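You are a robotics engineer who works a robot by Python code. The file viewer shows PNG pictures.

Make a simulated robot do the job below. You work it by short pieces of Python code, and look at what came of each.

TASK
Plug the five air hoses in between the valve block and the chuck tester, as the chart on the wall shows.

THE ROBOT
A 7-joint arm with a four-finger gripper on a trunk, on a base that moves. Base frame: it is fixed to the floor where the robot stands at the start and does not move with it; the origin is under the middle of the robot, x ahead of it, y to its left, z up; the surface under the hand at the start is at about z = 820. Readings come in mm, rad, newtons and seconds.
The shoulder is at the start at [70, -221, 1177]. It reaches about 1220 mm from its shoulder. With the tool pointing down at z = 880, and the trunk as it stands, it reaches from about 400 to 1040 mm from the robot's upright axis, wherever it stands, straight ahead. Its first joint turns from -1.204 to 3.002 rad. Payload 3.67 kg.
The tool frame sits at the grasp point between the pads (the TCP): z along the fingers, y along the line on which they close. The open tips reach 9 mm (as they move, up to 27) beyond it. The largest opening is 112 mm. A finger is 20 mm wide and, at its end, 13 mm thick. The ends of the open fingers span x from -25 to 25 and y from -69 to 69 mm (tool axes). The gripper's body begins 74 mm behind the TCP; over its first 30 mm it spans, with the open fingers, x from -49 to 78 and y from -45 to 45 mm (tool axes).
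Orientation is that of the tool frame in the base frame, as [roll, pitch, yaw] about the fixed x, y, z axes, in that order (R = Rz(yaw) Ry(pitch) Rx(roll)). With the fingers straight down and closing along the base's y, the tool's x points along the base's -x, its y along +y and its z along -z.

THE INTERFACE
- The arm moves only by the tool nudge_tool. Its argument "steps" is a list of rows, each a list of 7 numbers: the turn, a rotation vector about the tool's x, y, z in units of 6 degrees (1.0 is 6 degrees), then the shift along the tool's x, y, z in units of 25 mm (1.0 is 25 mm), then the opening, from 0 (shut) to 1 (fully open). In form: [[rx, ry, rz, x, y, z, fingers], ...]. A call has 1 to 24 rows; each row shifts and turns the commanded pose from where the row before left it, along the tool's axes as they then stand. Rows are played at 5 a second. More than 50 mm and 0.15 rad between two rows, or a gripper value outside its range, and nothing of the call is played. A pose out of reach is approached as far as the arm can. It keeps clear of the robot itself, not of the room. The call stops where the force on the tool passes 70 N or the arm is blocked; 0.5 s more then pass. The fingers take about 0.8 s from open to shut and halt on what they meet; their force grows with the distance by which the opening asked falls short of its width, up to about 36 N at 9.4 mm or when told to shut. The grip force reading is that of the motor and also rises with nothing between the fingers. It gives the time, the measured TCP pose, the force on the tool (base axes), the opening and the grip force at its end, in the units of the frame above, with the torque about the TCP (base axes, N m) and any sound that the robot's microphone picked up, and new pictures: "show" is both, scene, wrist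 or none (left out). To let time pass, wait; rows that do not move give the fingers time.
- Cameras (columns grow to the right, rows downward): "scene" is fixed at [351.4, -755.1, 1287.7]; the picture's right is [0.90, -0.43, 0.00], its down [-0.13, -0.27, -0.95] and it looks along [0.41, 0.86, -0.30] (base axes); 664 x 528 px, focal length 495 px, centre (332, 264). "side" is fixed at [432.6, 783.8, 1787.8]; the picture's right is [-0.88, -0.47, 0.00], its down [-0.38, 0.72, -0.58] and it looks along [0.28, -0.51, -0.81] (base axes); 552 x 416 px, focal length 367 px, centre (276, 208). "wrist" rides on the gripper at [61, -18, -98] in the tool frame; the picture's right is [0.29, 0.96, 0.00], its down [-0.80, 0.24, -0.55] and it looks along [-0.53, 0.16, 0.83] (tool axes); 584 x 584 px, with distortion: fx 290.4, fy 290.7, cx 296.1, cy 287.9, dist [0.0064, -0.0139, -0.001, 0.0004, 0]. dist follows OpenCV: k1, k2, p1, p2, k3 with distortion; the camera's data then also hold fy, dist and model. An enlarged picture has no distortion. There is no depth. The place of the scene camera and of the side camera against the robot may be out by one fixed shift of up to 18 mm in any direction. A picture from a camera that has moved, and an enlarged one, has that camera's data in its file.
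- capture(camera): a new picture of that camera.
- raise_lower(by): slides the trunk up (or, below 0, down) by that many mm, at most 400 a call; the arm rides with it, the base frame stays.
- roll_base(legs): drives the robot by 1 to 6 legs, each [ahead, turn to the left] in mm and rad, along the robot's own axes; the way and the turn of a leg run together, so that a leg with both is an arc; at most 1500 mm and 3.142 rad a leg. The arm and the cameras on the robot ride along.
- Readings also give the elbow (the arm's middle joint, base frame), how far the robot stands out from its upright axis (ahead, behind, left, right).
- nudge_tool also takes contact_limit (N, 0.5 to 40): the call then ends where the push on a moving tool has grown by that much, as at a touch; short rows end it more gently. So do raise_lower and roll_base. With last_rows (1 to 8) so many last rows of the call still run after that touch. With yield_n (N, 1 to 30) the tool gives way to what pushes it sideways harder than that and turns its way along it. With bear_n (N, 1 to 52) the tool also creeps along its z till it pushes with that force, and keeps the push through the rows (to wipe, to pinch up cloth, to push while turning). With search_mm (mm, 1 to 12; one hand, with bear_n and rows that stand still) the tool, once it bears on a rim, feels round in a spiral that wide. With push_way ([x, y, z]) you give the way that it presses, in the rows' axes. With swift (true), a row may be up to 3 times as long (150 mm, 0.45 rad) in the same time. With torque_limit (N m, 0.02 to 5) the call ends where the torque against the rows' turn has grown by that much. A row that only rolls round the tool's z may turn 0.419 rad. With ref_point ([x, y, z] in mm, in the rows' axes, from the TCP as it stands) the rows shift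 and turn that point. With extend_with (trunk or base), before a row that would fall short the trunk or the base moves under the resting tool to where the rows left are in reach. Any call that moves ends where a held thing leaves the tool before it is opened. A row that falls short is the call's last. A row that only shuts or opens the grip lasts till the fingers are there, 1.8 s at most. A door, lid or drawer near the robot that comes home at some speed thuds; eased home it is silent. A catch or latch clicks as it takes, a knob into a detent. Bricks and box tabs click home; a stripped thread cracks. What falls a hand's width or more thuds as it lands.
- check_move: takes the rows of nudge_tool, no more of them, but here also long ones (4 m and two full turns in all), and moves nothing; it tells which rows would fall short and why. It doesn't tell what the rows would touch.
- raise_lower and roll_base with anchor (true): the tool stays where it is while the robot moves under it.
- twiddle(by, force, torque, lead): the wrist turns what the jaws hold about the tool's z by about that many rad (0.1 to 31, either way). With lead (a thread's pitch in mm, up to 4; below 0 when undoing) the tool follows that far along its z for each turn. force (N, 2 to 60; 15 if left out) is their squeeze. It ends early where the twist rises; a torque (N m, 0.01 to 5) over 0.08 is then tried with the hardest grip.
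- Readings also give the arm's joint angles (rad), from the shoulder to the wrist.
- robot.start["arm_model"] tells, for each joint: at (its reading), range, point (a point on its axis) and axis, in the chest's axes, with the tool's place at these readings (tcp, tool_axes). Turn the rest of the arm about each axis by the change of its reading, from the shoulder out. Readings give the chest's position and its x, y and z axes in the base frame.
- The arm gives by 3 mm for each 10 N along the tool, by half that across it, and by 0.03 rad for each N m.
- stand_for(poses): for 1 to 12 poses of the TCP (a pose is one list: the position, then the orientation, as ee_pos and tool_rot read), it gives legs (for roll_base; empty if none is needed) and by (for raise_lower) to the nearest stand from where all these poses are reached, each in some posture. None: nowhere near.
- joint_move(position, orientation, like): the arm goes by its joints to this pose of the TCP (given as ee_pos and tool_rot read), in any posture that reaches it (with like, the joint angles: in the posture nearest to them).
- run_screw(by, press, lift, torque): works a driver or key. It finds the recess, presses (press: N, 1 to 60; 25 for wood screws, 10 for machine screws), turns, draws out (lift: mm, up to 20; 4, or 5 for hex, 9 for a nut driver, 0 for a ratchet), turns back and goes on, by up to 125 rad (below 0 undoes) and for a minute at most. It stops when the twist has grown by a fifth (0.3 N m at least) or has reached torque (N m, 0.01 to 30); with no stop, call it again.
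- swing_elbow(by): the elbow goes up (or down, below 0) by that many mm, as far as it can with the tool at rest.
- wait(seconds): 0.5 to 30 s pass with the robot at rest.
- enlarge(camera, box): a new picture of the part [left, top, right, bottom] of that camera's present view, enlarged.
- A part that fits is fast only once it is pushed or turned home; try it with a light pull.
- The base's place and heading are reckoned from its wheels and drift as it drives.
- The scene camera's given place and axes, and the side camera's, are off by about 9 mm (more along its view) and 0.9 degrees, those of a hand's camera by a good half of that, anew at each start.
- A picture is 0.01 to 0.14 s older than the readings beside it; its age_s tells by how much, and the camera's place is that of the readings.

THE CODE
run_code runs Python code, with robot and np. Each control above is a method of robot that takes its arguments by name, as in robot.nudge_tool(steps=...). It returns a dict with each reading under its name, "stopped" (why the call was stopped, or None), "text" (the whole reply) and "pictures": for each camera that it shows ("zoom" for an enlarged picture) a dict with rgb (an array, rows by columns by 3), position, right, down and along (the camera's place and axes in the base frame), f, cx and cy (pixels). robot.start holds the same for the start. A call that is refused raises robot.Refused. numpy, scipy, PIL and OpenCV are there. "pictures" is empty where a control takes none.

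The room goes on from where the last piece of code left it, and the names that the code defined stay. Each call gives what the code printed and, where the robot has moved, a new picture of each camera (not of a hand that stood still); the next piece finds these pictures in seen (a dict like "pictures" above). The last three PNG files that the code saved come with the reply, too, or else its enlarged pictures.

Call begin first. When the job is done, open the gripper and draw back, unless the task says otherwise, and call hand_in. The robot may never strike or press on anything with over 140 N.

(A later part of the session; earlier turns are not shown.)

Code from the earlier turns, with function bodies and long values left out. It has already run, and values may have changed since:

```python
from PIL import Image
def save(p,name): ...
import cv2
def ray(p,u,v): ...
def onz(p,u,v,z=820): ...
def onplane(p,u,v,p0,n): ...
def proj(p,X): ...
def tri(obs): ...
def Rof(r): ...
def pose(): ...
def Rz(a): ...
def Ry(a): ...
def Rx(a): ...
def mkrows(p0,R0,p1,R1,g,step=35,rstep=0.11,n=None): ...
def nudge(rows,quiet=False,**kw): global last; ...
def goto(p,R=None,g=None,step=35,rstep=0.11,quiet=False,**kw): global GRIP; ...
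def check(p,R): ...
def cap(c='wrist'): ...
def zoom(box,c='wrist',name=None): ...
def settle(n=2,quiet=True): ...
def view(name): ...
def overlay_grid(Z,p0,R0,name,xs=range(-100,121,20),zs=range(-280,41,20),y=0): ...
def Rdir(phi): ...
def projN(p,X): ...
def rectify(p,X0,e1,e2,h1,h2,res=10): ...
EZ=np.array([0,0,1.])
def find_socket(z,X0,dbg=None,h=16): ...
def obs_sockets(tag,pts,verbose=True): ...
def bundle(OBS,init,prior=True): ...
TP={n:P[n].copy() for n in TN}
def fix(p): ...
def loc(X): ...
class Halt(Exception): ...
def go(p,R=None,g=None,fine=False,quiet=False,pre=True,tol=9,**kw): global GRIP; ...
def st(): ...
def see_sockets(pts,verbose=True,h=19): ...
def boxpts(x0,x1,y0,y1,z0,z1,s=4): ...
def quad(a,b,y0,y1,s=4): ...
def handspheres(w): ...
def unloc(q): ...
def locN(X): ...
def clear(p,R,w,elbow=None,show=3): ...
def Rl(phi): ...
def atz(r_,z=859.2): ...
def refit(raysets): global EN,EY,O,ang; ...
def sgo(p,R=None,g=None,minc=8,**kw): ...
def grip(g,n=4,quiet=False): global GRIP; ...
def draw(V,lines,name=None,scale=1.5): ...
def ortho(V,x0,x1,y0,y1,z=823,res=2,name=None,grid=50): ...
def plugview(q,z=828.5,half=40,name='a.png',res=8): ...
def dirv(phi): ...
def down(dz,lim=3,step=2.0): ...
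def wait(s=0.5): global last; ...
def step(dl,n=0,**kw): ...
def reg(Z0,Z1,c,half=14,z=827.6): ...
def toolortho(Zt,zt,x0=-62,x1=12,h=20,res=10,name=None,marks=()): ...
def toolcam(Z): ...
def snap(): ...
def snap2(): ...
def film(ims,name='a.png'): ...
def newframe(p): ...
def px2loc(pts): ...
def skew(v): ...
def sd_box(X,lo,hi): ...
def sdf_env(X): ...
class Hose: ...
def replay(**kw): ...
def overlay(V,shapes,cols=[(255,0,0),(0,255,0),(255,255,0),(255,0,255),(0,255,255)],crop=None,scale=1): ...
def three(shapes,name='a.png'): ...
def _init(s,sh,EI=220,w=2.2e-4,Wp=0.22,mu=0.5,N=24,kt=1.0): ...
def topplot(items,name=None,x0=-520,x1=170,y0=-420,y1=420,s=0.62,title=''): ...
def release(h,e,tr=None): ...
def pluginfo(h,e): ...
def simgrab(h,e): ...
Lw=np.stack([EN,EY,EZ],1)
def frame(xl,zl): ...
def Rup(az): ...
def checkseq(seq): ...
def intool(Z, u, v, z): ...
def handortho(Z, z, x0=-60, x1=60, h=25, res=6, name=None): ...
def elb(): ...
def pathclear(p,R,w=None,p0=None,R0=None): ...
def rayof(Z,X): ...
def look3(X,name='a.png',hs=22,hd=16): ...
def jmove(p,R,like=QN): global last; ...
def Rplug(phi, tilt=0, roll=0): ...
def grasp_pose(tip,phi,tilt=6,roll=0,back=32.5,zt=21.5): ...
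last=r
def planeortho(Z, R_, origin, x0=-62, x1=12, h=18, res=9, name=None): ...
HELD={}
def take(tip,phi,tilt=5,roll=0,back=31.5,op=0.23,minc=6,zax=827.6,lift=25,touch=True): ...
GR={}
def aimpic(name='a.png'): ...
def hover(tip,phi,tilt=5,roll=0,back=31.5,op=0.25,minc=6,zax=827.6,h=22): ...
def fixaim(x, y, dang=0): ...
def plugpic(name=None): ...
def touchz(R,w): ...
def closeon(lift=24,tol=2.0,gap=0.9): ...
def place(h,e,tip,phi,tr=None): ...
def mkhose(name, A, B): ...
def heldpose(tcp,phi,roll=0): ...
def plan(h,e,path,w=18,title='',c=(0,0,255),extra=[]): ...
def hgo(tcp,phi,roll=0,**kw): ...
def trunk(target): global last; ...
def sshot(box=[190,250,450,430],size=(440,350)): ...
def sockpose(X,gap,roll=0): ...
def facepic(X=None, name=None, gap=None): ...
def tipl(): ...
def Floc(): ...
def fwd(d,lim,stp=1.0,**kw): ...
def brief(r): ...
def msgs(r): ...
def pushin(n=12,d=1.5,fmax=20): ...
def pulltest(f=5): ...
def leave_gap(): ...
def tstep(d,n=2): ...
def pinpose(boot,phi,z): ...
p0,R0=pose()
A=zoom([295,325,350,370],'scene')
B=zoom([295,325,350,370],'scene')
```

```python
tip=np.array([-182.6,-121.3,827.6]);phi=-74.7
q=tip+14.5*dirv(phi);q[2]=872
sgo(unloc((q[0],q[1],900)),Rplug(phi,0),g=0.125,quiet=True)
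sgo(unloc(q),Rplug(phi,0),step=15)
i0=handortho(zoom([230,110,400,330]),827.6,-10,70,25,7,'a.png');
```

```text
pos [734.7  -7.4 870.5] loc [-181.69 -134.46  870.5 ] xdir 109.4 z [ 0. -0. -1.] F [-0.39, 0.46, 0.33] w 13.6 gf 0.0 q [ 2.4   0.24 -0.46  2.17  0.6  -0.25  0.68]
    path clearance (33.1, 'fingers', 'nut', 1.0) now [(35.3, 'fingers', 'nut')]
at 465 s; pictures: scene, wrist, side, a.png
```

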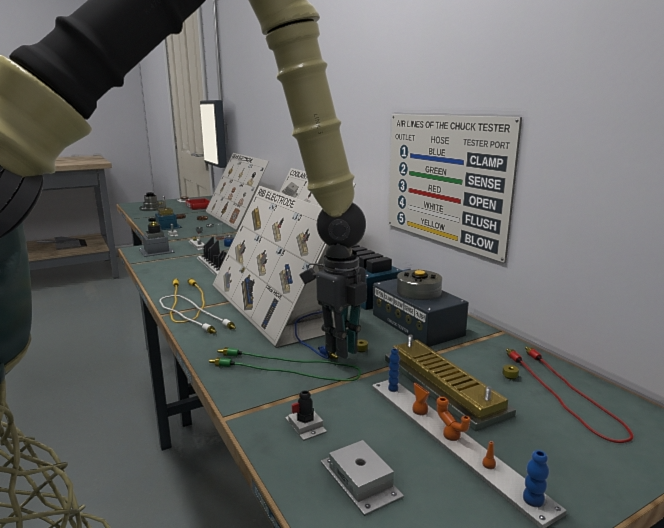

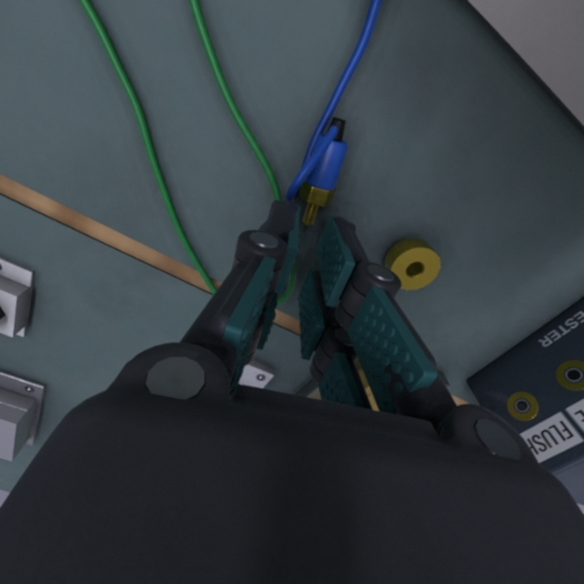

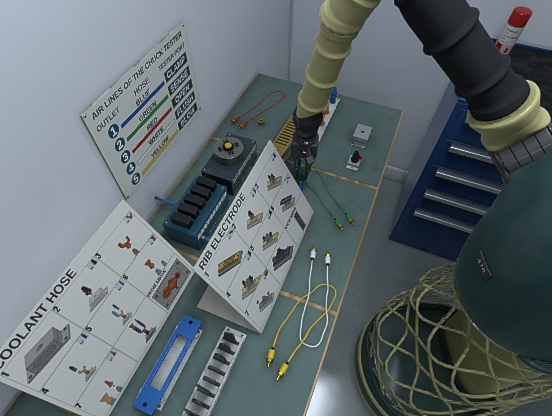

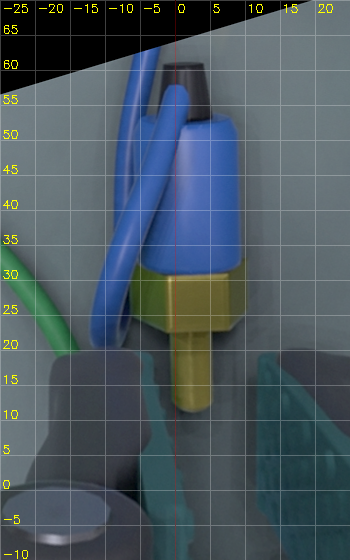

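```python
tstep((-4.0,0.8,12));st()
down(12,lim=3.5);print(pose()[0],last['force'])
grip(0.0,6)
step((0,0,5),2);st()
ims=[]
if last['grip_width']>2:
    step((0,0,12),1)
    for q in[(-190,-165,890),(-205,-200,900),(-215,-225,915)]:
        sgo(unloc(q),step=6,quiet=True);settle(3);print(Floc(),last['grip_width']);ims.append(cv2.resize(zoom([250,20,420,240])['rgb'],(400,400)))
    Image.fromarray(np.hstack(ims)).save('a.png')
```

```text
pos [736.8 -10.4 858.6] loc [-179.82 -137.61  858.6 ] xdir 109.5 z [-0. -0. -1.] F [-1.76, -1.91, 3.5] w 14.2 gf 0.9 q [ 2.38  0.27 -0.45  2.16  0.6  -0.23  0.67]
  t 467.6 F [-0.2, 0.6, 2.2] ['stopped in row 6: the force on the tool changed by as much as was asked; the commanded pose now lies on the ro']
[737.5  -9.6 849.7] [-0.2, 0.6, 2.2]
pos [737.9  -9.9 849.5] loc [-178.69 -137.2   849.5 ] xdir 109.4 z [-0. -0. -1.] F [-0.02, 0.13, 1.11] w 6.1 gf 34.4 q [ 2.36  0.28 -0.45  2.15  0.6  -0.22  0.67]
pos [739.4  -9.4 853.5] loc [-177.15 -136.82  853.5 ] xdir 109.4 z [-0. -0. -1.] F [-0.02, -0.39, -0.76] w 6.1 gf 34.5 q [ 2.37  0.27 -0.45  2.15  0.6  -0.23  0.67]
[ 0.25  0.01 -0.11] 6.1
[ 0.17  0.11 -0.3 ] 6.1
[ 0.4   0.19 -0.09] 6.1
at 480 s; pictures: scene, wrist, side, a.png
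```

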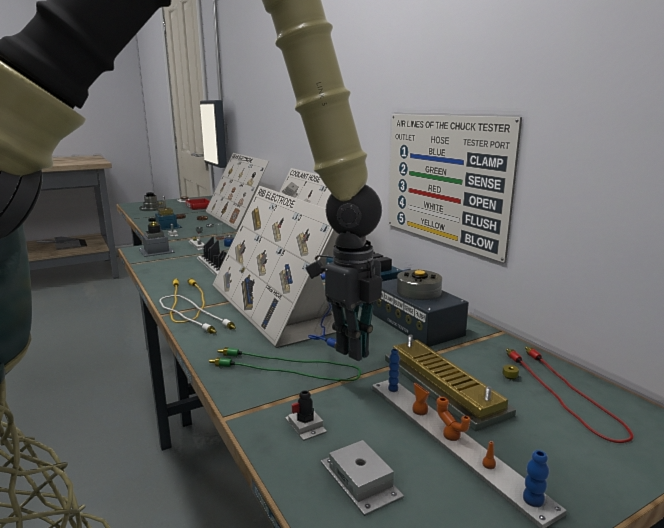

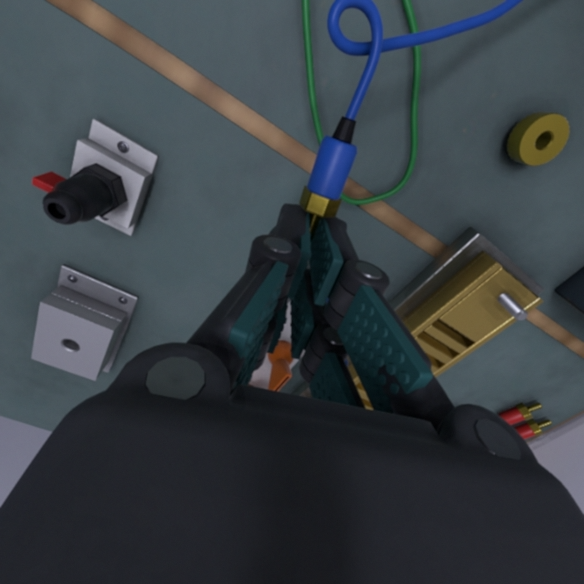

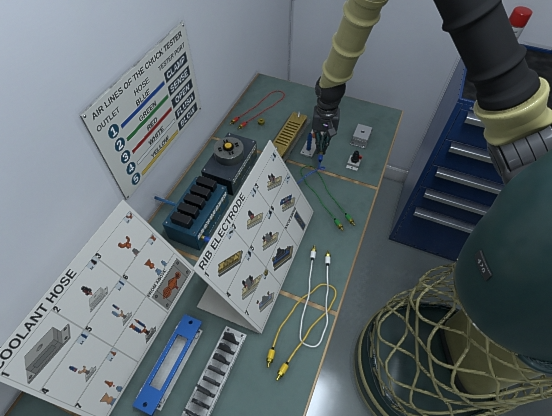

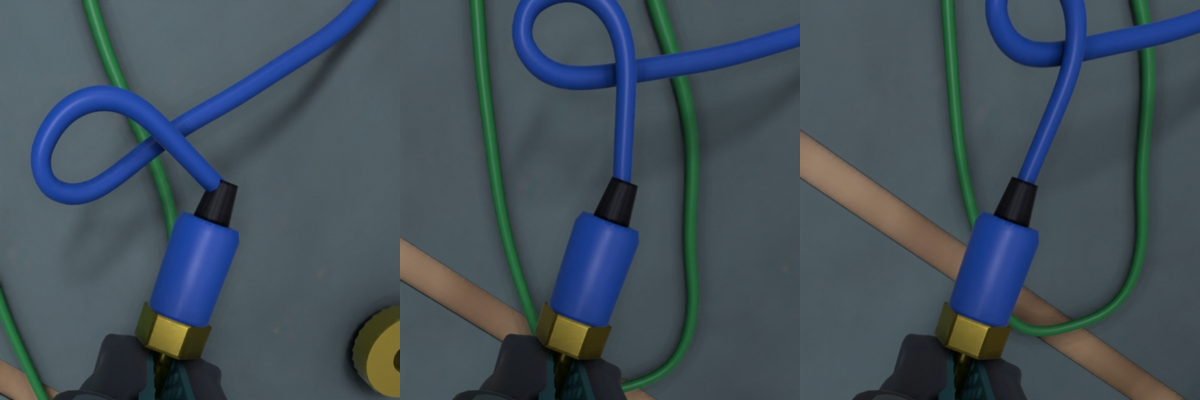

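```python
def allow(): return [l for l in last['text'].split('\n') if l.startswith('joints allow')]
ims=[]
def wshot(box=[170,0,470,300],s=330): return cv2.resize(zoom(box)['rgb'],(s,s),interpolation=cv2.INTER_AREA)
for phi in(-60,-20,20,60,100,135):
    sgo(*pinpose((-210,-155),phi,935),step=12,rstep=0.08,quiet=True,minc=8)
    print(phi,loc(last['elbow']),np.array(last['joint angles']),allow(),Floc(),last['grip_width'])
    if phi>-60: ims.append(wshot())
Image.fromarray(np.hstack(ims[1:])).save('a.png')
```

```text
-60 [-357.61 -113.69 1593.  ] [ 2.54  0.29 -0.62  2.16  0.4  -0.36  0.47] ["joints allow a turn about the tool's z of: [3.316, -4.887]"] [-0.18  0.01 -0.44] 6.1
-20 [-351.95 -133.98 1588.5 ] [ 2.55  0.33 -0.52  2.11  0.1  -0.37  0.11] ["joints allow a turn about the tool's z of: [3.84, -4.189]"] [ 0.16  0.16 -0.81] 6.1
20 [-354.55 -146.82 1589.3 ] [ 2.57  0.36 -0.4   2.12 -0.18 -0.37 -0.25] ["joints allow a turn about the tool's z of: [4.538, -3.665]"] [0.23 0.92 0.  ] 6.1
60 [-363.87 -171.48 1594.7 ] [ 2.61  0.41 -0.31  2.18 -0.48 -0.36 -0.61] ["joints allow a turn about the tool's z of: [5.061, -2.967]"] [0.03 0.12 0.02] 6.1
100 [-379.5  -203.77 1598.7 ] [ 2.67  0.45 -0.28  2.29 -0.79 -0.35 -1.  ] ["joints allow a turn about the tool's z of: [5.76, -2.443]"] [-0.07  0.14 -0.39] 6.1
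135 [-393.75 -246.9  1597.3 ] [ 2.73  0.53 -0.31  2.36 -1.06 -0.38 -1.39] ["joints allow a turn about the tool's z of: [6.283, -1.745]"] [ 0.03 -0.01 -0.33] 6.1
at 496 s; pictures: scene, wrist, side, a.png
```

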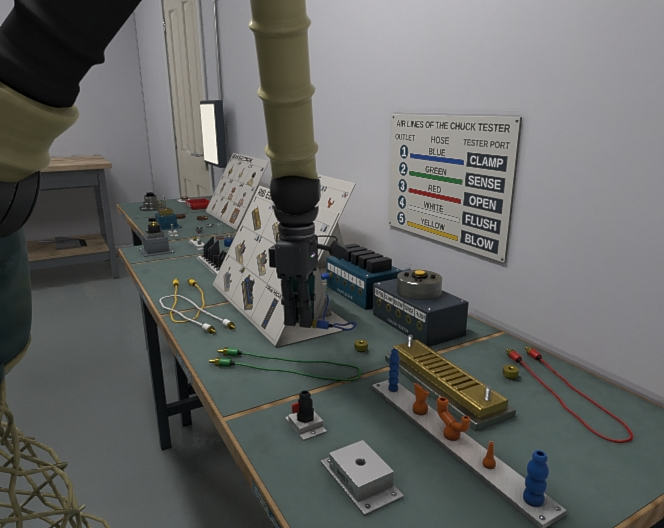

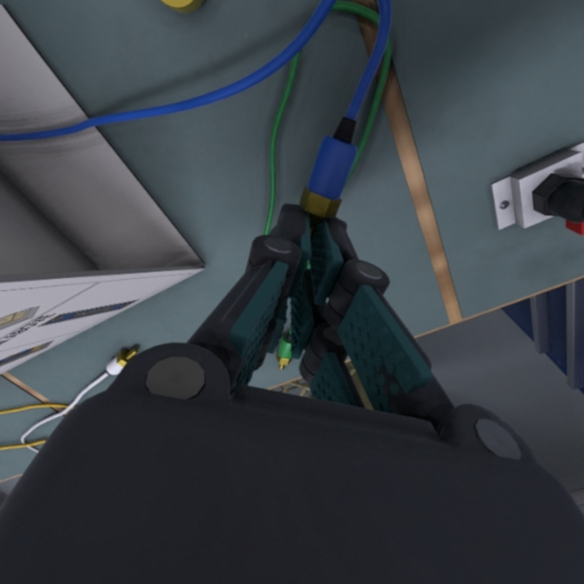

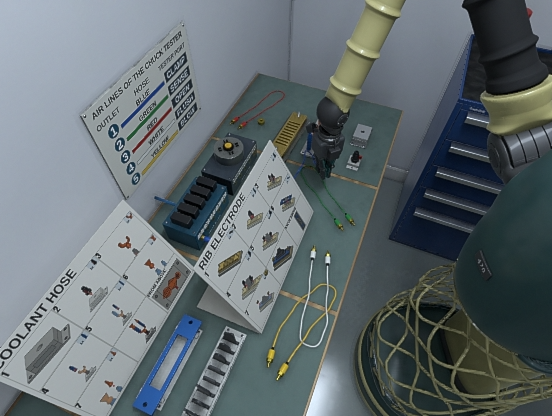

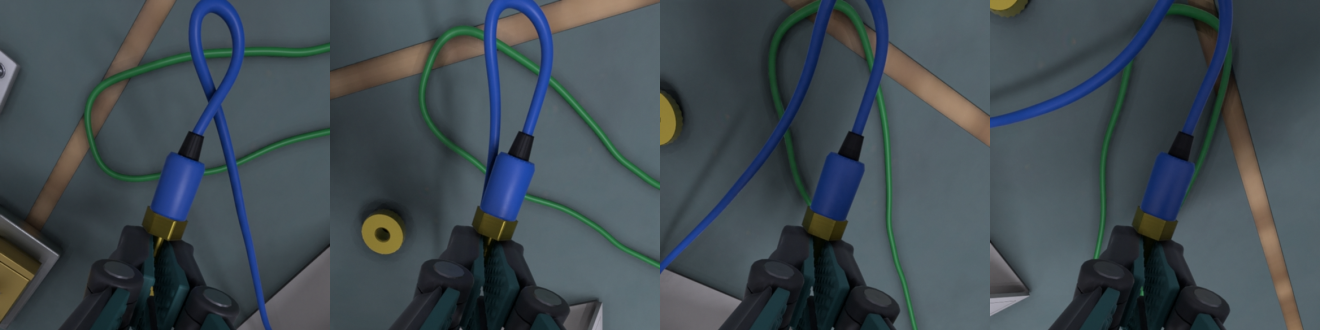

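```python
ims=[]
for boot,phi in[((-210,-155),165),((-210,-158),195),((-210,-162),225)]:
    sgo(*pinpose(boot,phi,935),step=12,rstep=0.08,quiet=True,minc=8)
    print(phi,loc(last['elbow']),np.array(last['joint angles']),allow(),Floc(),last['grip_width'])
ims.append(wshot())
for k in range(5):
    step((-4,-9,0),5);print(loc(pose()[0]),Floc())
    if np.linalg.norm(Floc()[:2])>1.0: break
ims.append(wshot());ims.append(sshot([260,280,400,400],(415,330)))
Image.fromarray(np.hstack(ims)).save('a.png')
```

```text
165 [-420.43 -319.77 1577.4 ] [ 2.84  0.66 -0.37  2.4  -1.24 -0.47 -1.82] ["joints allow a turn about the tool's z of: [6.283, -1.222]"] [-0.13 -0.19 -0.12] 6.1
195 [-429.14 -337.85 1576.2 ] [ 2.88  0.67 -0.46  2.38 -1.22 -0.47 -2.46] ["joints allow a turn about the tool's z of: [6.283, -0.524]"] [-0.52 -0.14 -0.6 ] 6.1
225 [-451.26 -384.09 1559.4 ] [ 2.96  0.75 -0.52  2.34 -1.25 -0.55 -3.01] ["joints allow a turn about the tool's z of: [6.283, 0.0]"] [ 0.03 -0.02 -0.24] 6.1
[-262.5  -214.79  932.4 ] [ 0.07 -0.05 -0.18]
[-262.5  -214.79  932.4 ] [-0.48  0.34 -0.1 ]
[-265.12 -221.51  932.2 ] [-0.01  0.26 -0.11]
[-265.12 -221.51  932.3 ] [ 0.16 -0.51  0.6 ]
[-272.22 -230.29  929.3 ] [ 0.08 -0.12 -0.18]
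at 507 s; pictures: scene, wrist, side, a.png
```

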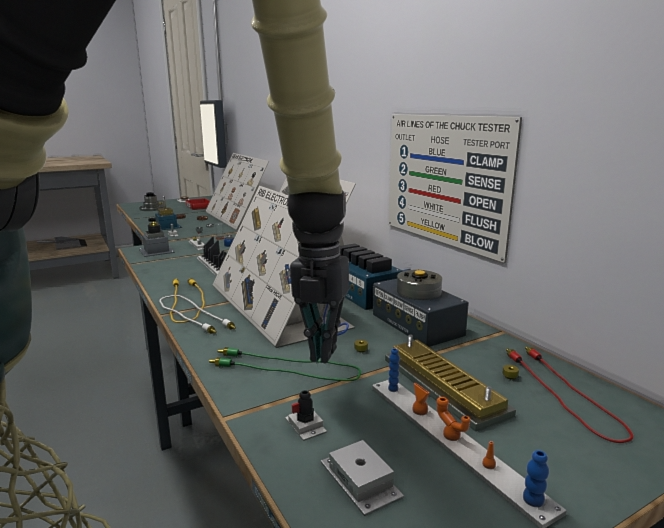

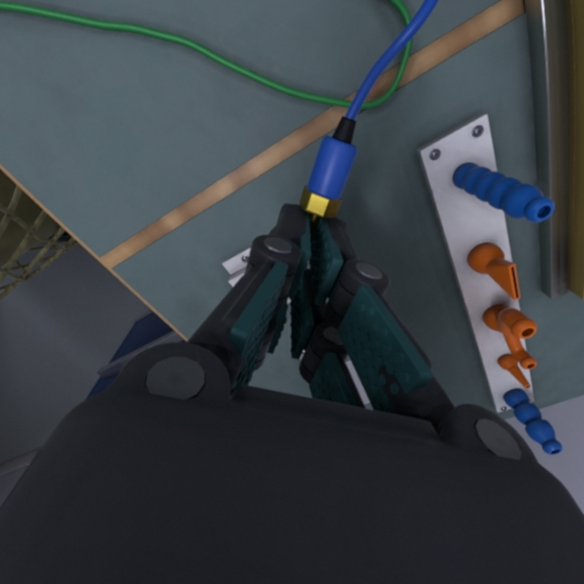

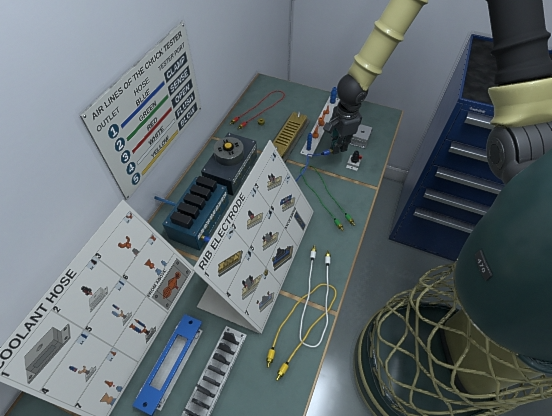

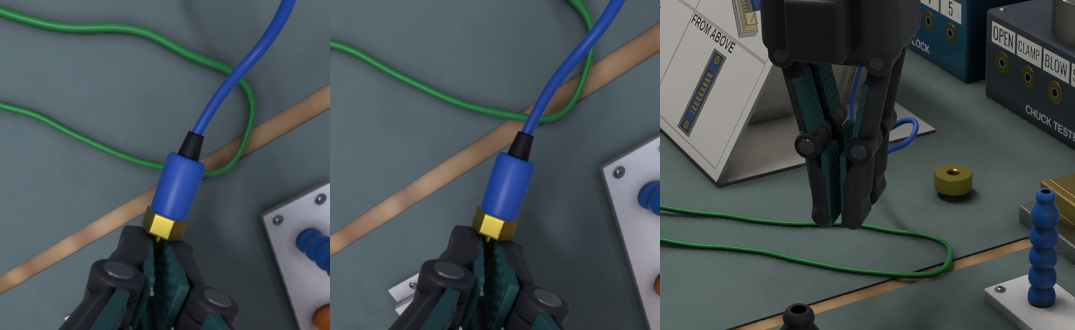

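```python
sgo(*pinpose((-217,-184),213,900),step=12,rstep=0.08,minc=8)
sgo(*pinpose((-217,-184),213,864),step=10,minc=5)
down(20,lim=3);print(pose()[0],last['force'])
grip(0.16,5,quiet=True)
step((0,0,12),0);step((0,0,25),0);step((0,0,30),1)
V=fix(cap());ortho(V,-320,-60,-280,-20,res=1.6,name='b.png')
for phi in(170,120,70,20,-30,-80,-120,-147):
    sgo(unloc((-225,-185,945)),Rplug(phi,0),g=0.25,quiet=True,rstep=0.12)
st();elb()
tip=np.array([-217,-184])+50*dirv(213)[:2]
hover(tip,213,tilt=5,roll=0,back=31.5,op=0.25,h=26);elb()
```

```text
pos [653.9 -98.  900.6] loc [-269.21 -218.59  900.6 ] xdir 37.4 z [-0.01  0.   -1.  ] F [0.57, 0.05, 0.07] w 6.1 gf 34.2 q [ 2.87  0.73 -0.57  2.35 -1.27 -0.42 -2.83]
    path clearance (18.7, 'fingers', 'rack', 0.33) now [(25.9, 'fingers', 'rack')]
pos [ 650.6 -101.5  868.2] loc [-272.77 -221.82  868.2 ] xdir 37.4 z [ 0.  0. -1.] F [-0.13, 0.19, -0.3] w 6.1 gf 34.6 q [ 2.73  0.7  -0.56  2.33 -1.39 -0.3  -2.7 ]
    path clearance (23.5, 'fingers', 'rack', 1.0) now [(21.4, 'fingers', 'rack')]
  t 513.4 F [-1.2, 0.3, -0.6] ['stopped in row 10: the force on the tool changed by as much as was asked; the commanded pose now lies on the r']
[ 650.9 -101.6  848.5] [-1.2, 0.3, -0.6]
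pos [695.6 -60.2 944.3] loc [-224.73 -184.1   944.3 ] xdir 37.0 z [ 0.  0. -1.] F [0.15, 0.26, 0.21] w 28.1 gf 0.2 q [ 2.28 -0.12 -0.85  2.28  1.26 -0.71  1.28]
elbow [-343.59  113.91 1523.5 ] [(77.0, 'fingers', 'rack'), (99.8, 'cam', 'board')] trunk [-653.0, 187.0]
pos [698.  -63.2 877.2] loc [-222.56 -187.28  877.2 ] xdir 37.3 z [ 0.07  0.05 -1.  ] F [0.12, -0.39, 0.46] w 28.1 gf 0.0 q [ 2.24  0.04 -0.74  2.28  1.55 -0.58  0.98]
    path clearance (60.6, 'fingers', 'rack', 1.0) now [(61.0, 'fingers', 'rack')]
at grasp (56.2, 'body', 'rack', 1.0)
elbow [-302.82   51.99 1506.9 ] [(61.0, 'fingers', 'rack'), (72.3, 'body', 'rack')] trunk [-653.0, 187.0]
at 538 s; pictures: scene, wrist, side, b.png, a.png
```

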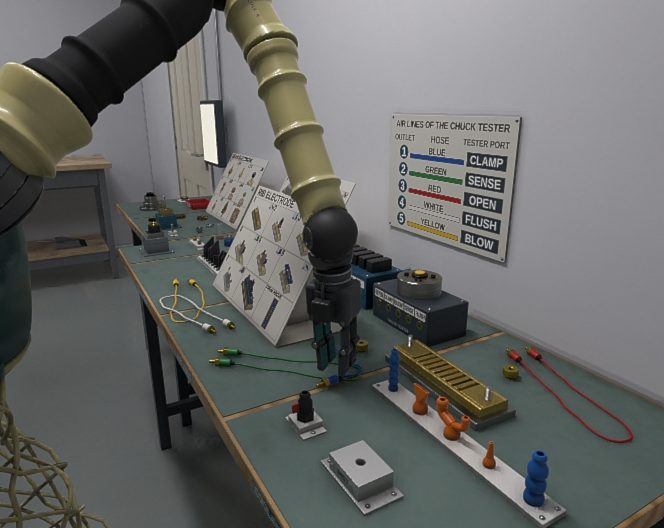

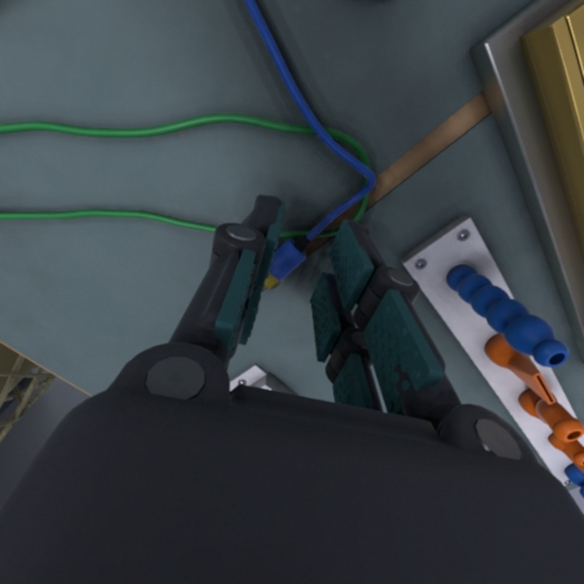

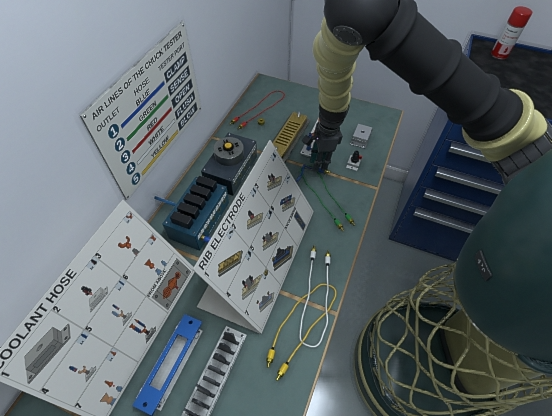

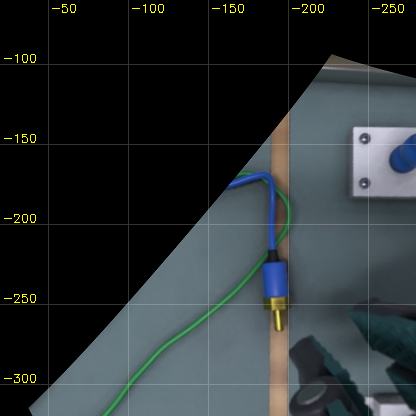

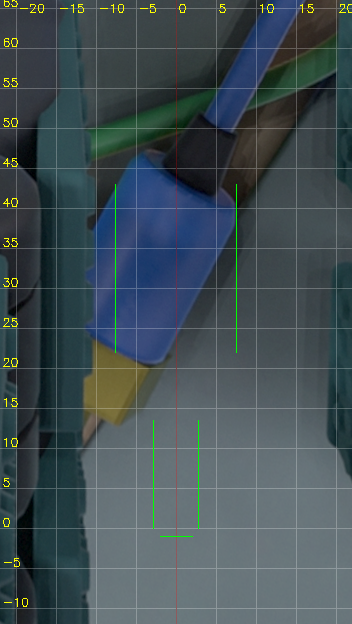

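```python
print(allow())
hover((-267,-194),183,tilt=5,roll=0,back=31.5,op=0.25,h=24);elb()
```

```text
["joints allow a turn about the tool's z of: [1.92, -6.283]"]
pos [698.8 -66.7 874.7] loc [-222.04 -190.83  874.7 ] xdir 7.6 z [ 0.09  0.01 -1.  ] F [0.07, -0.16, 0.25] w 28.1 gf 0.1 q [ 2.24  0.03 -0.73  2.29  1.6  -0.55  1.47]
    path clearance (53.9, 'fingers', 'rack', 1.0) now [(54.2, 'fingers', 'rack')]
at grasp (52.6, 'body', 'rack', 1.0)
elbow [-302.06   54.04 1502.8 ] [(54.2, 'fingers', 'rack'), (67.8, 'body', 'rack')] trunk [-653.0, 187.0]
at 540 s; pictures: scene, wrist, side, a.png
```

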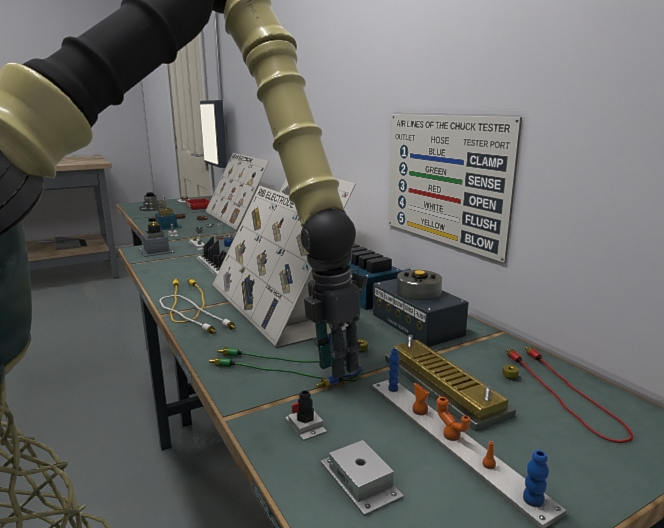

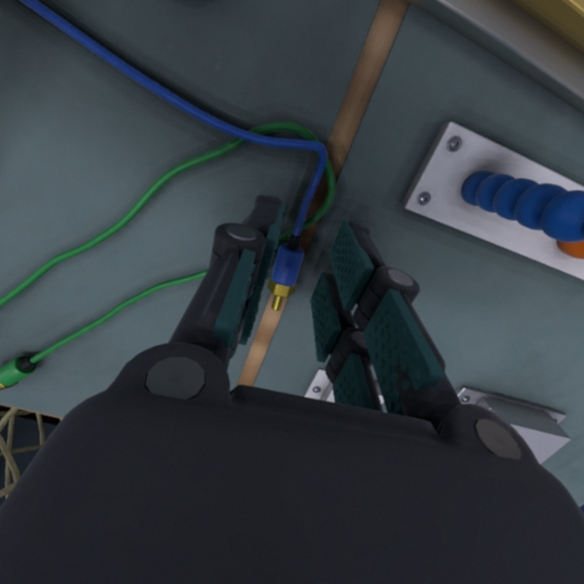

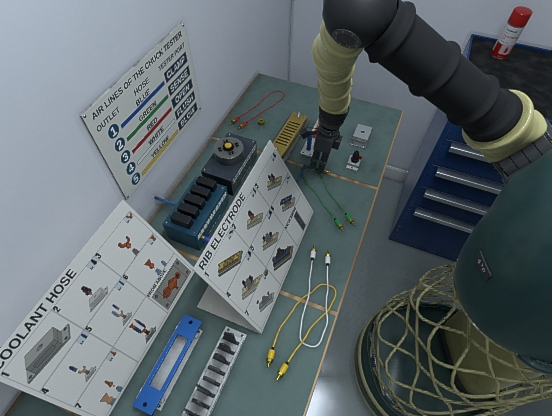

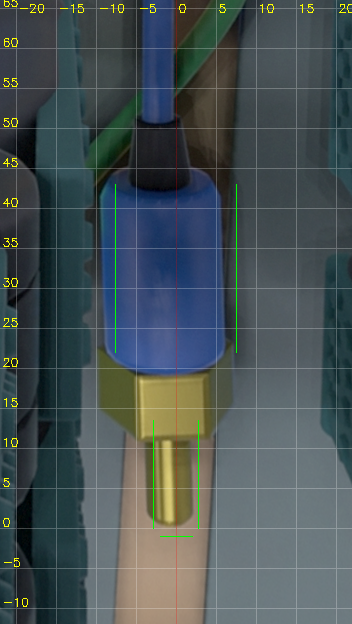

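```python
fixaim(1.3,-0.9,-1.6)
closeon(tol=3.2,gap=0.3)
```

```text
t 545.1 F [-0.3, 0.2, 2.1] ['stopped in row 14: the force on the tool changed by as much as was asked; the commanded pose now lies on the r']
touch z 853.3 planned 849.9 [-0.3, 0.2, 2.1]
Traceback (most recent call last):
  File "code89", line 3, in <module>
    closeon(tol=3.2,gap=0.3)
    ~~~~~~~^^^^^^^^^^^^^^^^^
  File "code68", line 10, in closeon
    step((0,0,4),2);Image.fromarray(np.hstack([i0,aimpic(None)])).save('a.png');raise Halt('early touch')
                                                                                ^^^^^^^^^^^^^^^^^^^^^^^^^
Halt: early touch
at 546 s; pictures: scene, wrist, side, a.png
```

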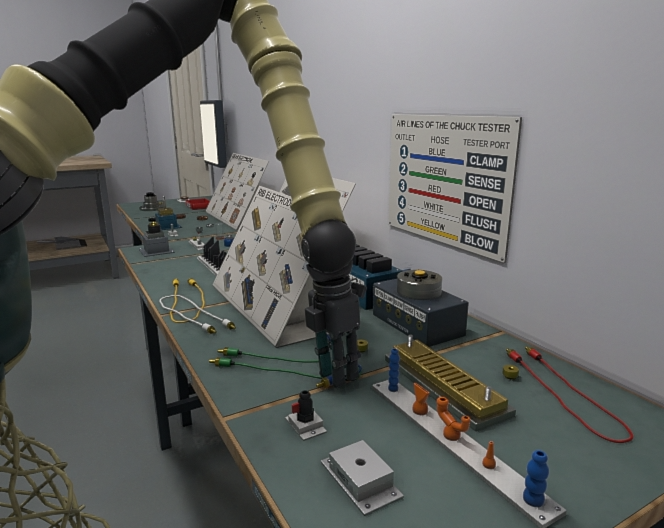

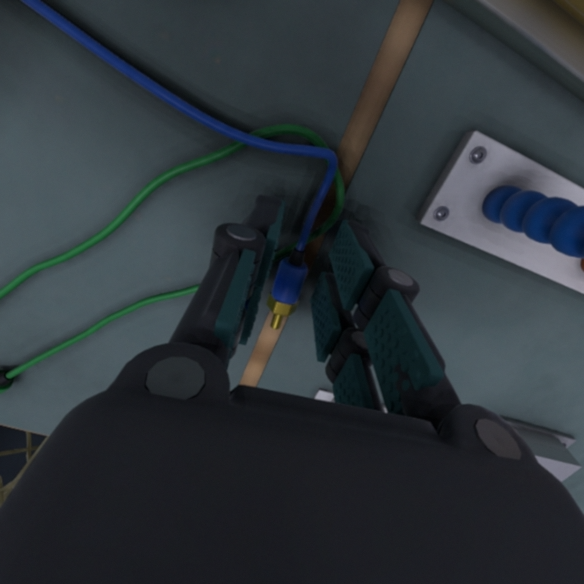

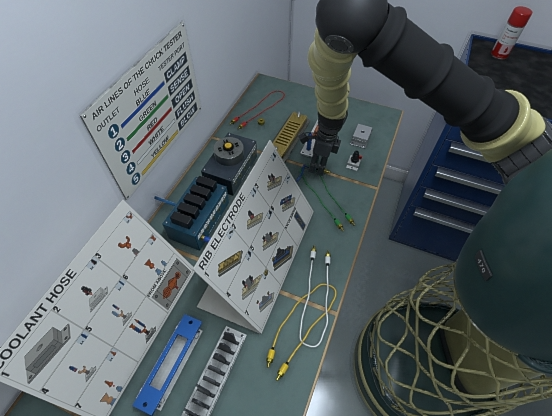

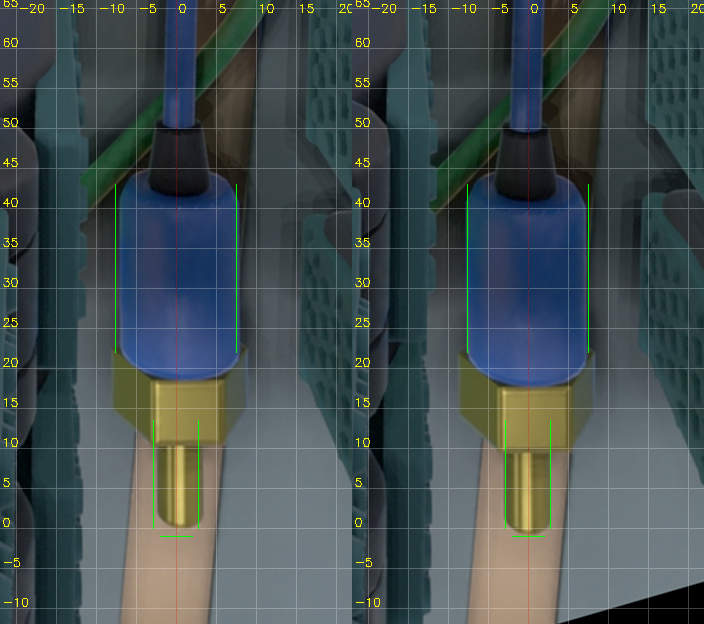

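```python
def finish(zz,lift=24,pre=[]):
    grip(0.04,6)
    p0,R0=pose();HELD.update(GR);HELD['B']=R0.T@GR['Bw']
    o=np.array([-15,1.3,21.5])+GR['back']*GR['axis'];o+=R0.T@EZ*(GR['zax']-zz-(R0@o)[2]);HELD['o']=o
    i1=plugpic()
    for k in range(int(lift/8)): step((0,0,8),0)
    settle();st();i2=plugpic();print('tip in tool',o)
    Image.fromarray(np.hstack(pre+[i1,i2])).save('a.png')
al=Lw.T@(-GR['Bw'][:,0])
step(al*17,2)
r=down(14,lim=3.5,step=1.0);zt=pose()[0][2];print('touch',zt)
step((0,0,0.6),1)
for k in range(5): step(-al*3.4,1);print(Floc())
i0=aimpic('a.png');st()
```

```text
t 548.6 F [-0.4, 0.1, 1.7] ['stopped in row 8: the force on the tool changed by as much as was asked; the commanded pose now lies on the ro']
touch 849.9
[-0.44  0.84  0.  ]
[-0.17  0.41  1.  ]
[-1.    0.08  2.8 ]
[-1.3  0.   0.9]
[-0.81 -0.14  1.8 ]
pos [701.9 -64.5 851.7] loc [-218.78 -188.87  851.7 ] xdir 9.1 z [ 0.09  0.02 -1.  ] F [-0.8, -0.2, 1.8] w 28.1 gf 0.1 q [ 2.2   0.06 -0.7   2.27  1.66 -0.53  1.39]
at 552 s; pictures: scene, wrist, side, a.png
```

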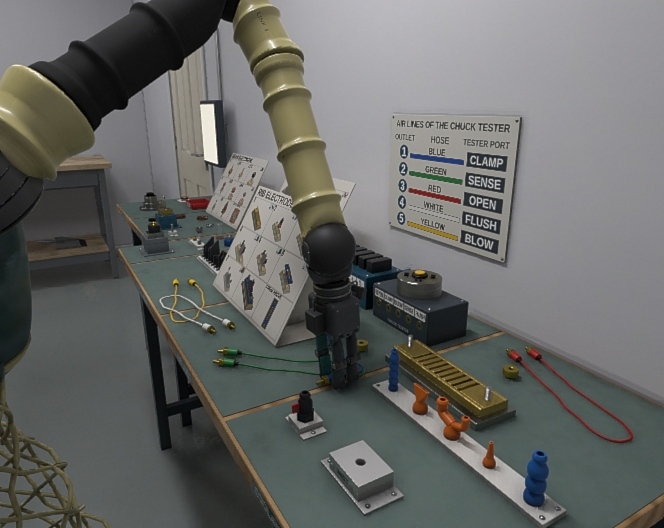

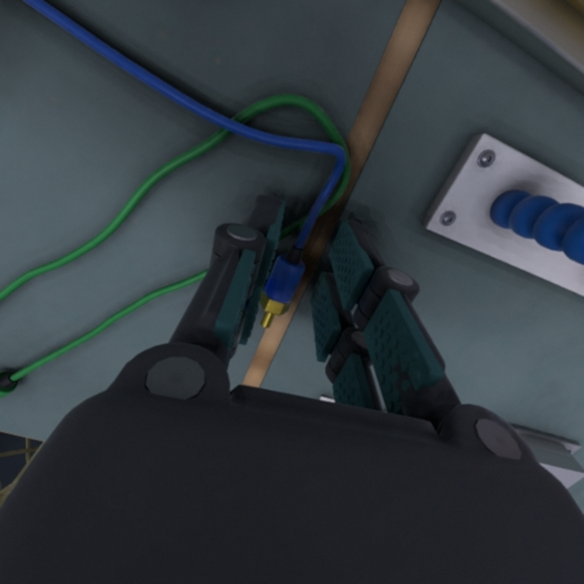

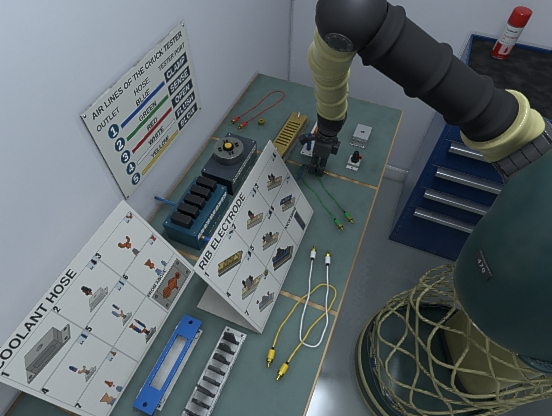

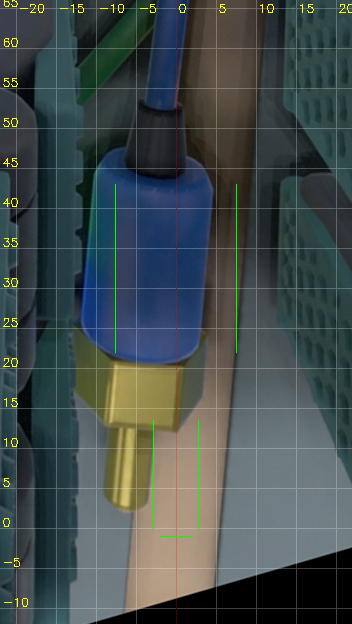

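```python
step(-al*3.2,2)
finish(851.2)
```

```text
pos [704.9 -64.8 852.5] loc [-215.81 -189.4   852.5 ] xdir 9.1 z [ 0.09  0.02 -1.  ] F [-0.22, 0.14, -0.03] w 17.9 gf 36.0 q [ 2.2   0.06 -0.7   2.26  1.66 -0.53  1.4 ]
pos [703.2 -63.7 875.2] loc [-217.42 -188.18  875.2 ] xdir 9.2 z [ 0.09  0.02 -1.  ] F [0.09, 0.5, 0.07] w 17.9 gf 35.6 q [ 2.24  0.04 -0.73  2.28  1.58 -0.54  1.46]
tip in tool [-46.45   1.3   19.54]
at 556 s; pictures: scene, wrist, side, a.png
```

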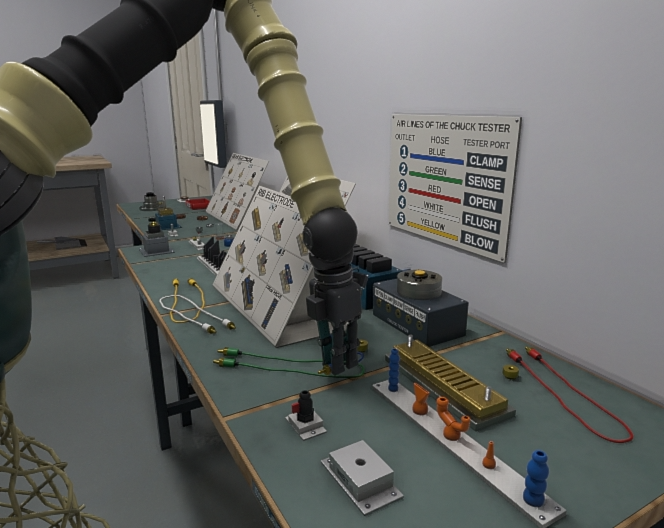

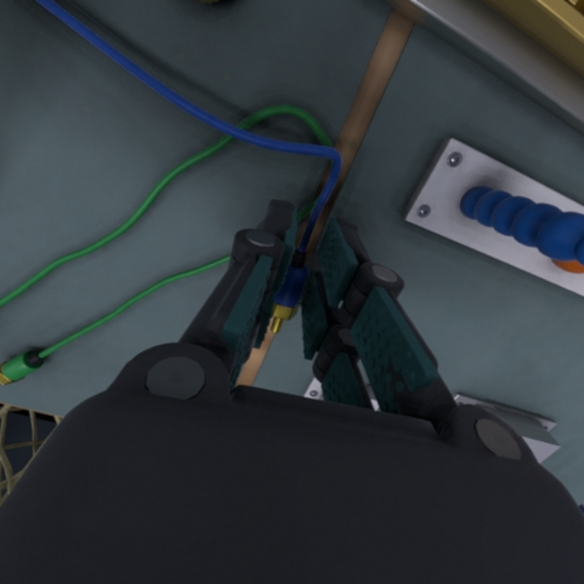

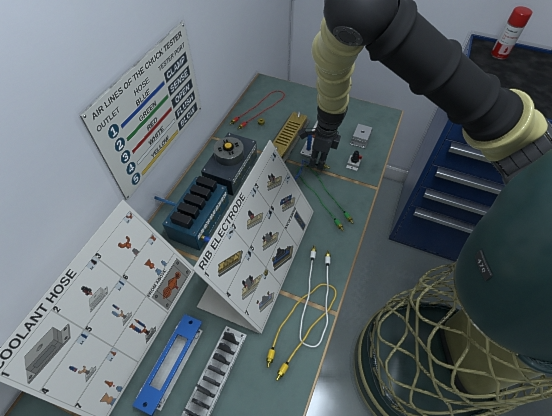

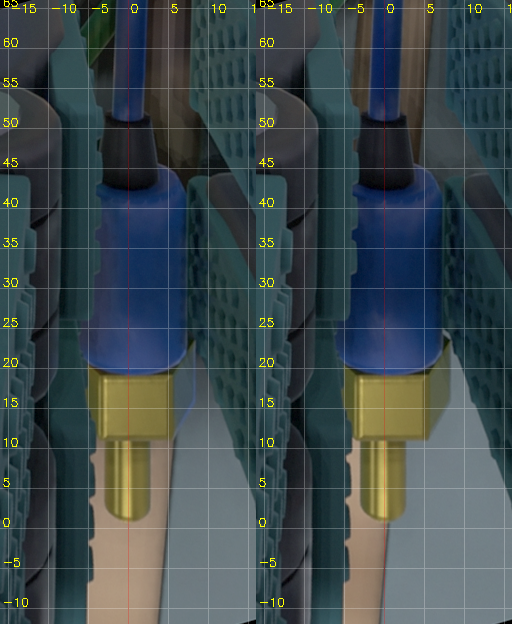

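```python
HELD['o']=HELD['o']+HELD['B']@np.array([1.0,0,0.8])
ims=[]
for q,phi in[((-215,-190,940),200),((-215,-200,945),240),((-200,-210,950),280),((-160,-195,950),320),((-105,-135,940),350),((-70,-65,915),360)]:
    hgo(q,phi,quiet=True,rstep=0.08,step=12)
    if phi in(280,320,360): ims.append(wshot([120,0,520,330],350)); elb()
sgo(*sockpose(TP['CLAMP'],6),step=8);elb()
f1=facepic()
Image.fromarray(np.hstack(ims)).save('b.png');Image.fromarray(f1).save('a.png');print(tipl())
```

```text
elbow [-351.08  -36.66 1585.  ] [(48.4, 'fingers', 'rack'), (120.4, 'fingers', 'elec')] trunk [-653.0, 187.0]
elbow [-344.11  -46.53 1578.7 ] [(51.9, 'fingers', 'rack'), (88.9, 'fingers', 'elec')] trunk [-653.0, 187.0]
elbow [-314.55   10.37 1534.9 ] [(40.0, 'body', 'board'), (43.6, 'wrist', 'board')] trunk [-653.0, 187.0]
pos [859.  100.2 882.9] loc [-49.49 -36.73 882.9 ] xdir -175.6 z [-0.09 -0.01 -1.  ] F [0.07, -0.22, -0.6] w 17.9 gf 35.8 q [ 2.25  0.1  -0.4   1.8   0.45 -0.61 -0.27]
    path clearance (22.6, 'fingers', 'tester', 1.0) now [(22.5, 'fingers', 'tester')]
elbow [-295.09   31.34 1502.3 ] [(22.5, 'fingers', 'tester'), (31.0, 'body', 'chuck')] trunk [-653.0, 187.0]
[ -5.91 -35.42 858.59]
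at 575 s; pictures: scene, wrist, side, b.png, a.png
```

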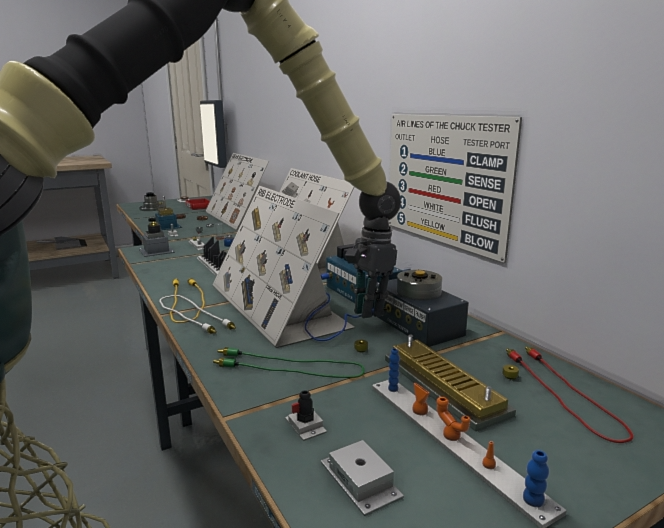

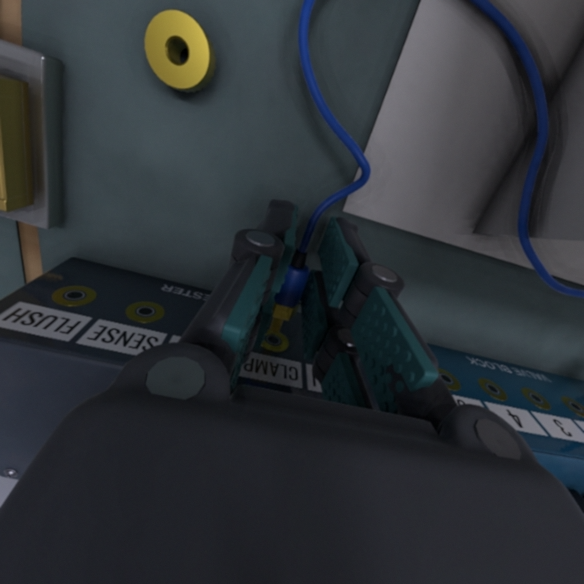

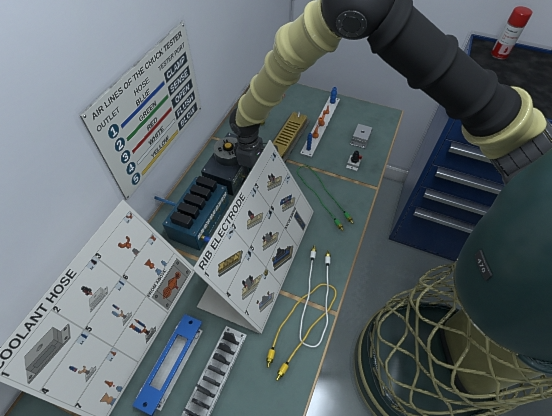

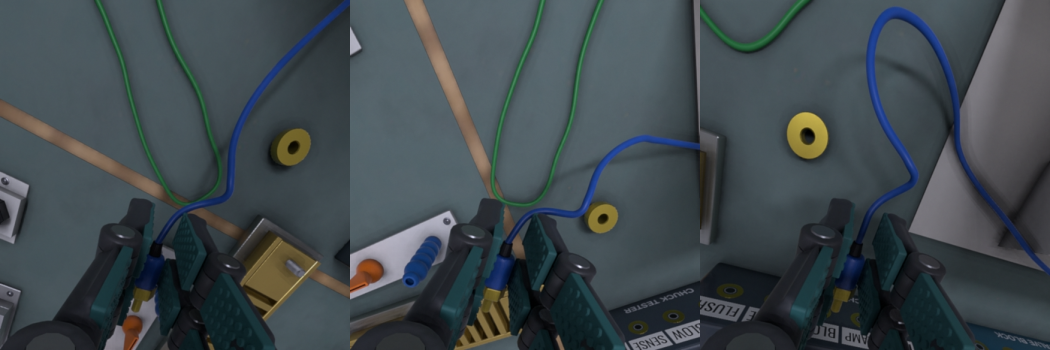

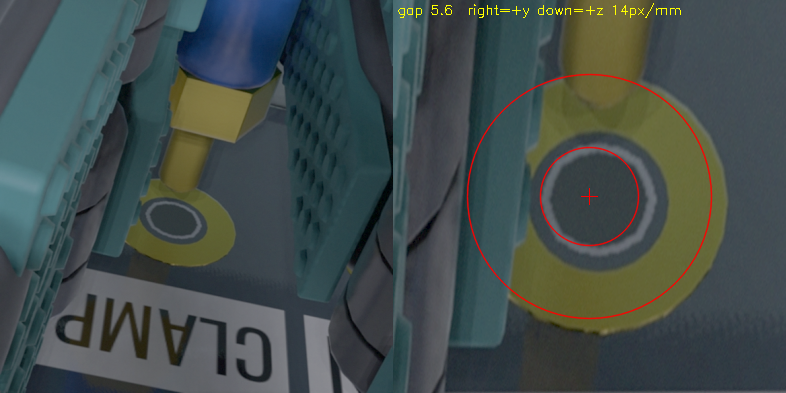

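```python
def insert(dy=0,dz=0,op=0.215):
    if dy or dz: step((0,dy,dz),2)
    x0=tipl()[0];r=fwd(-x0+5,4.5);settle(3);print('touch',tipl(),Floc())
    snap=False;f0=facepic(gap=0)
    for k in range(24):
        F=Floc();x=tipl()[0]
        if F[0]<-17 and snap: break
        if F[0]<-9 and x<4 and k>2 or F[0]<-22:
            Image.fromarray(np.vstack([f0,facepic(gap=-max(x,0))])).save('a.png');step((-3,0,0),2);raise Halt('blocked at %s %s'%(tipl(),F))
        c=np.clip(F[1:]*0.12,-0.6,0.6)
        r=step((1.0 if snap else 1.5,c[0],c[1]),3);m=msgs(r)
        if any('snap' in s or 'click' in s for s in m): snap=True
        if m: print(k,tipl(),Floc(),m)
    print('home',tipl(),Floc(),'snap',snap)
    if not snap: Image.fromarray(np.vstack([f0,facepic(gap=-14)])).save('a.png');raise Halt('no snap')
    pulltest(5)
    grip(op,5,quiet=True);print(last['grip_width'],Floc())
    Image.fromarray(np.hstack([f0[:,393:],facepic(gap=-14)])).save('a.png')
insert(0.6,0.3)
step((-3,0,14),0);step((-10,0,14),1)
sgo(unloc((-70,-100,960)),Rplug(10,0),g=0.5)
sgo(unloc((-260,-130,1000)),Rplug(70,0),g=0.8)
V=fix(cap());ortho(V,-430,0,-280,120,res=1.6,name='b.png');
```

```text
touch [  3.61 -33.5  860.18] [-1.06  0.08  0.72]
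8 [ 13.62 -32.55 859.35] [-9.32 -0.01  0.07] ['heard: snap']
home [ 13.69 -32.62 859.41] [-17.06   1.     3.13] snap True
pull [ 13.66 -32.53 859.56] [ 7.11 -1.02 -2.22] []
relaxed [ 13.69 -32.64 859.53] [-1.11 -0.18  0.88]
24.0 [-0.32  0.33  0.17]
pos [844.4  34.7 960.6] loc [ -69.08 -100.91  960.6 ] xdir -165.8 z [-0. -0. -1.] F [-0.12, 0.38, 0.14] w 55.9 gf 0.1 q [ 2.44  0.16 -0.46  1.93  0.34 -0.55 -0.46]
    path clearance (20.7, 'fingers', 'tester', 0.12) now [(46.2, 'body', 'board')]
pos [ 653.6   -9.2 1001. ] loc [-262.69 -130.03 1001.  ] xdir -105.8 z [ 0.  0. -1.] F [-0.15, -0.11, 0.28] w 89.5 gf 0.0 q [ 2.8   0.26 -0.47  2.38 -0.19 -0.34 -1.12]
    path clearance (29.8, 'fingers', 'board', 0.35) now [(110.4, 'fingers', 'board')]
at 607 s; pictures: scene, wrist, side, a.png, b.png
```

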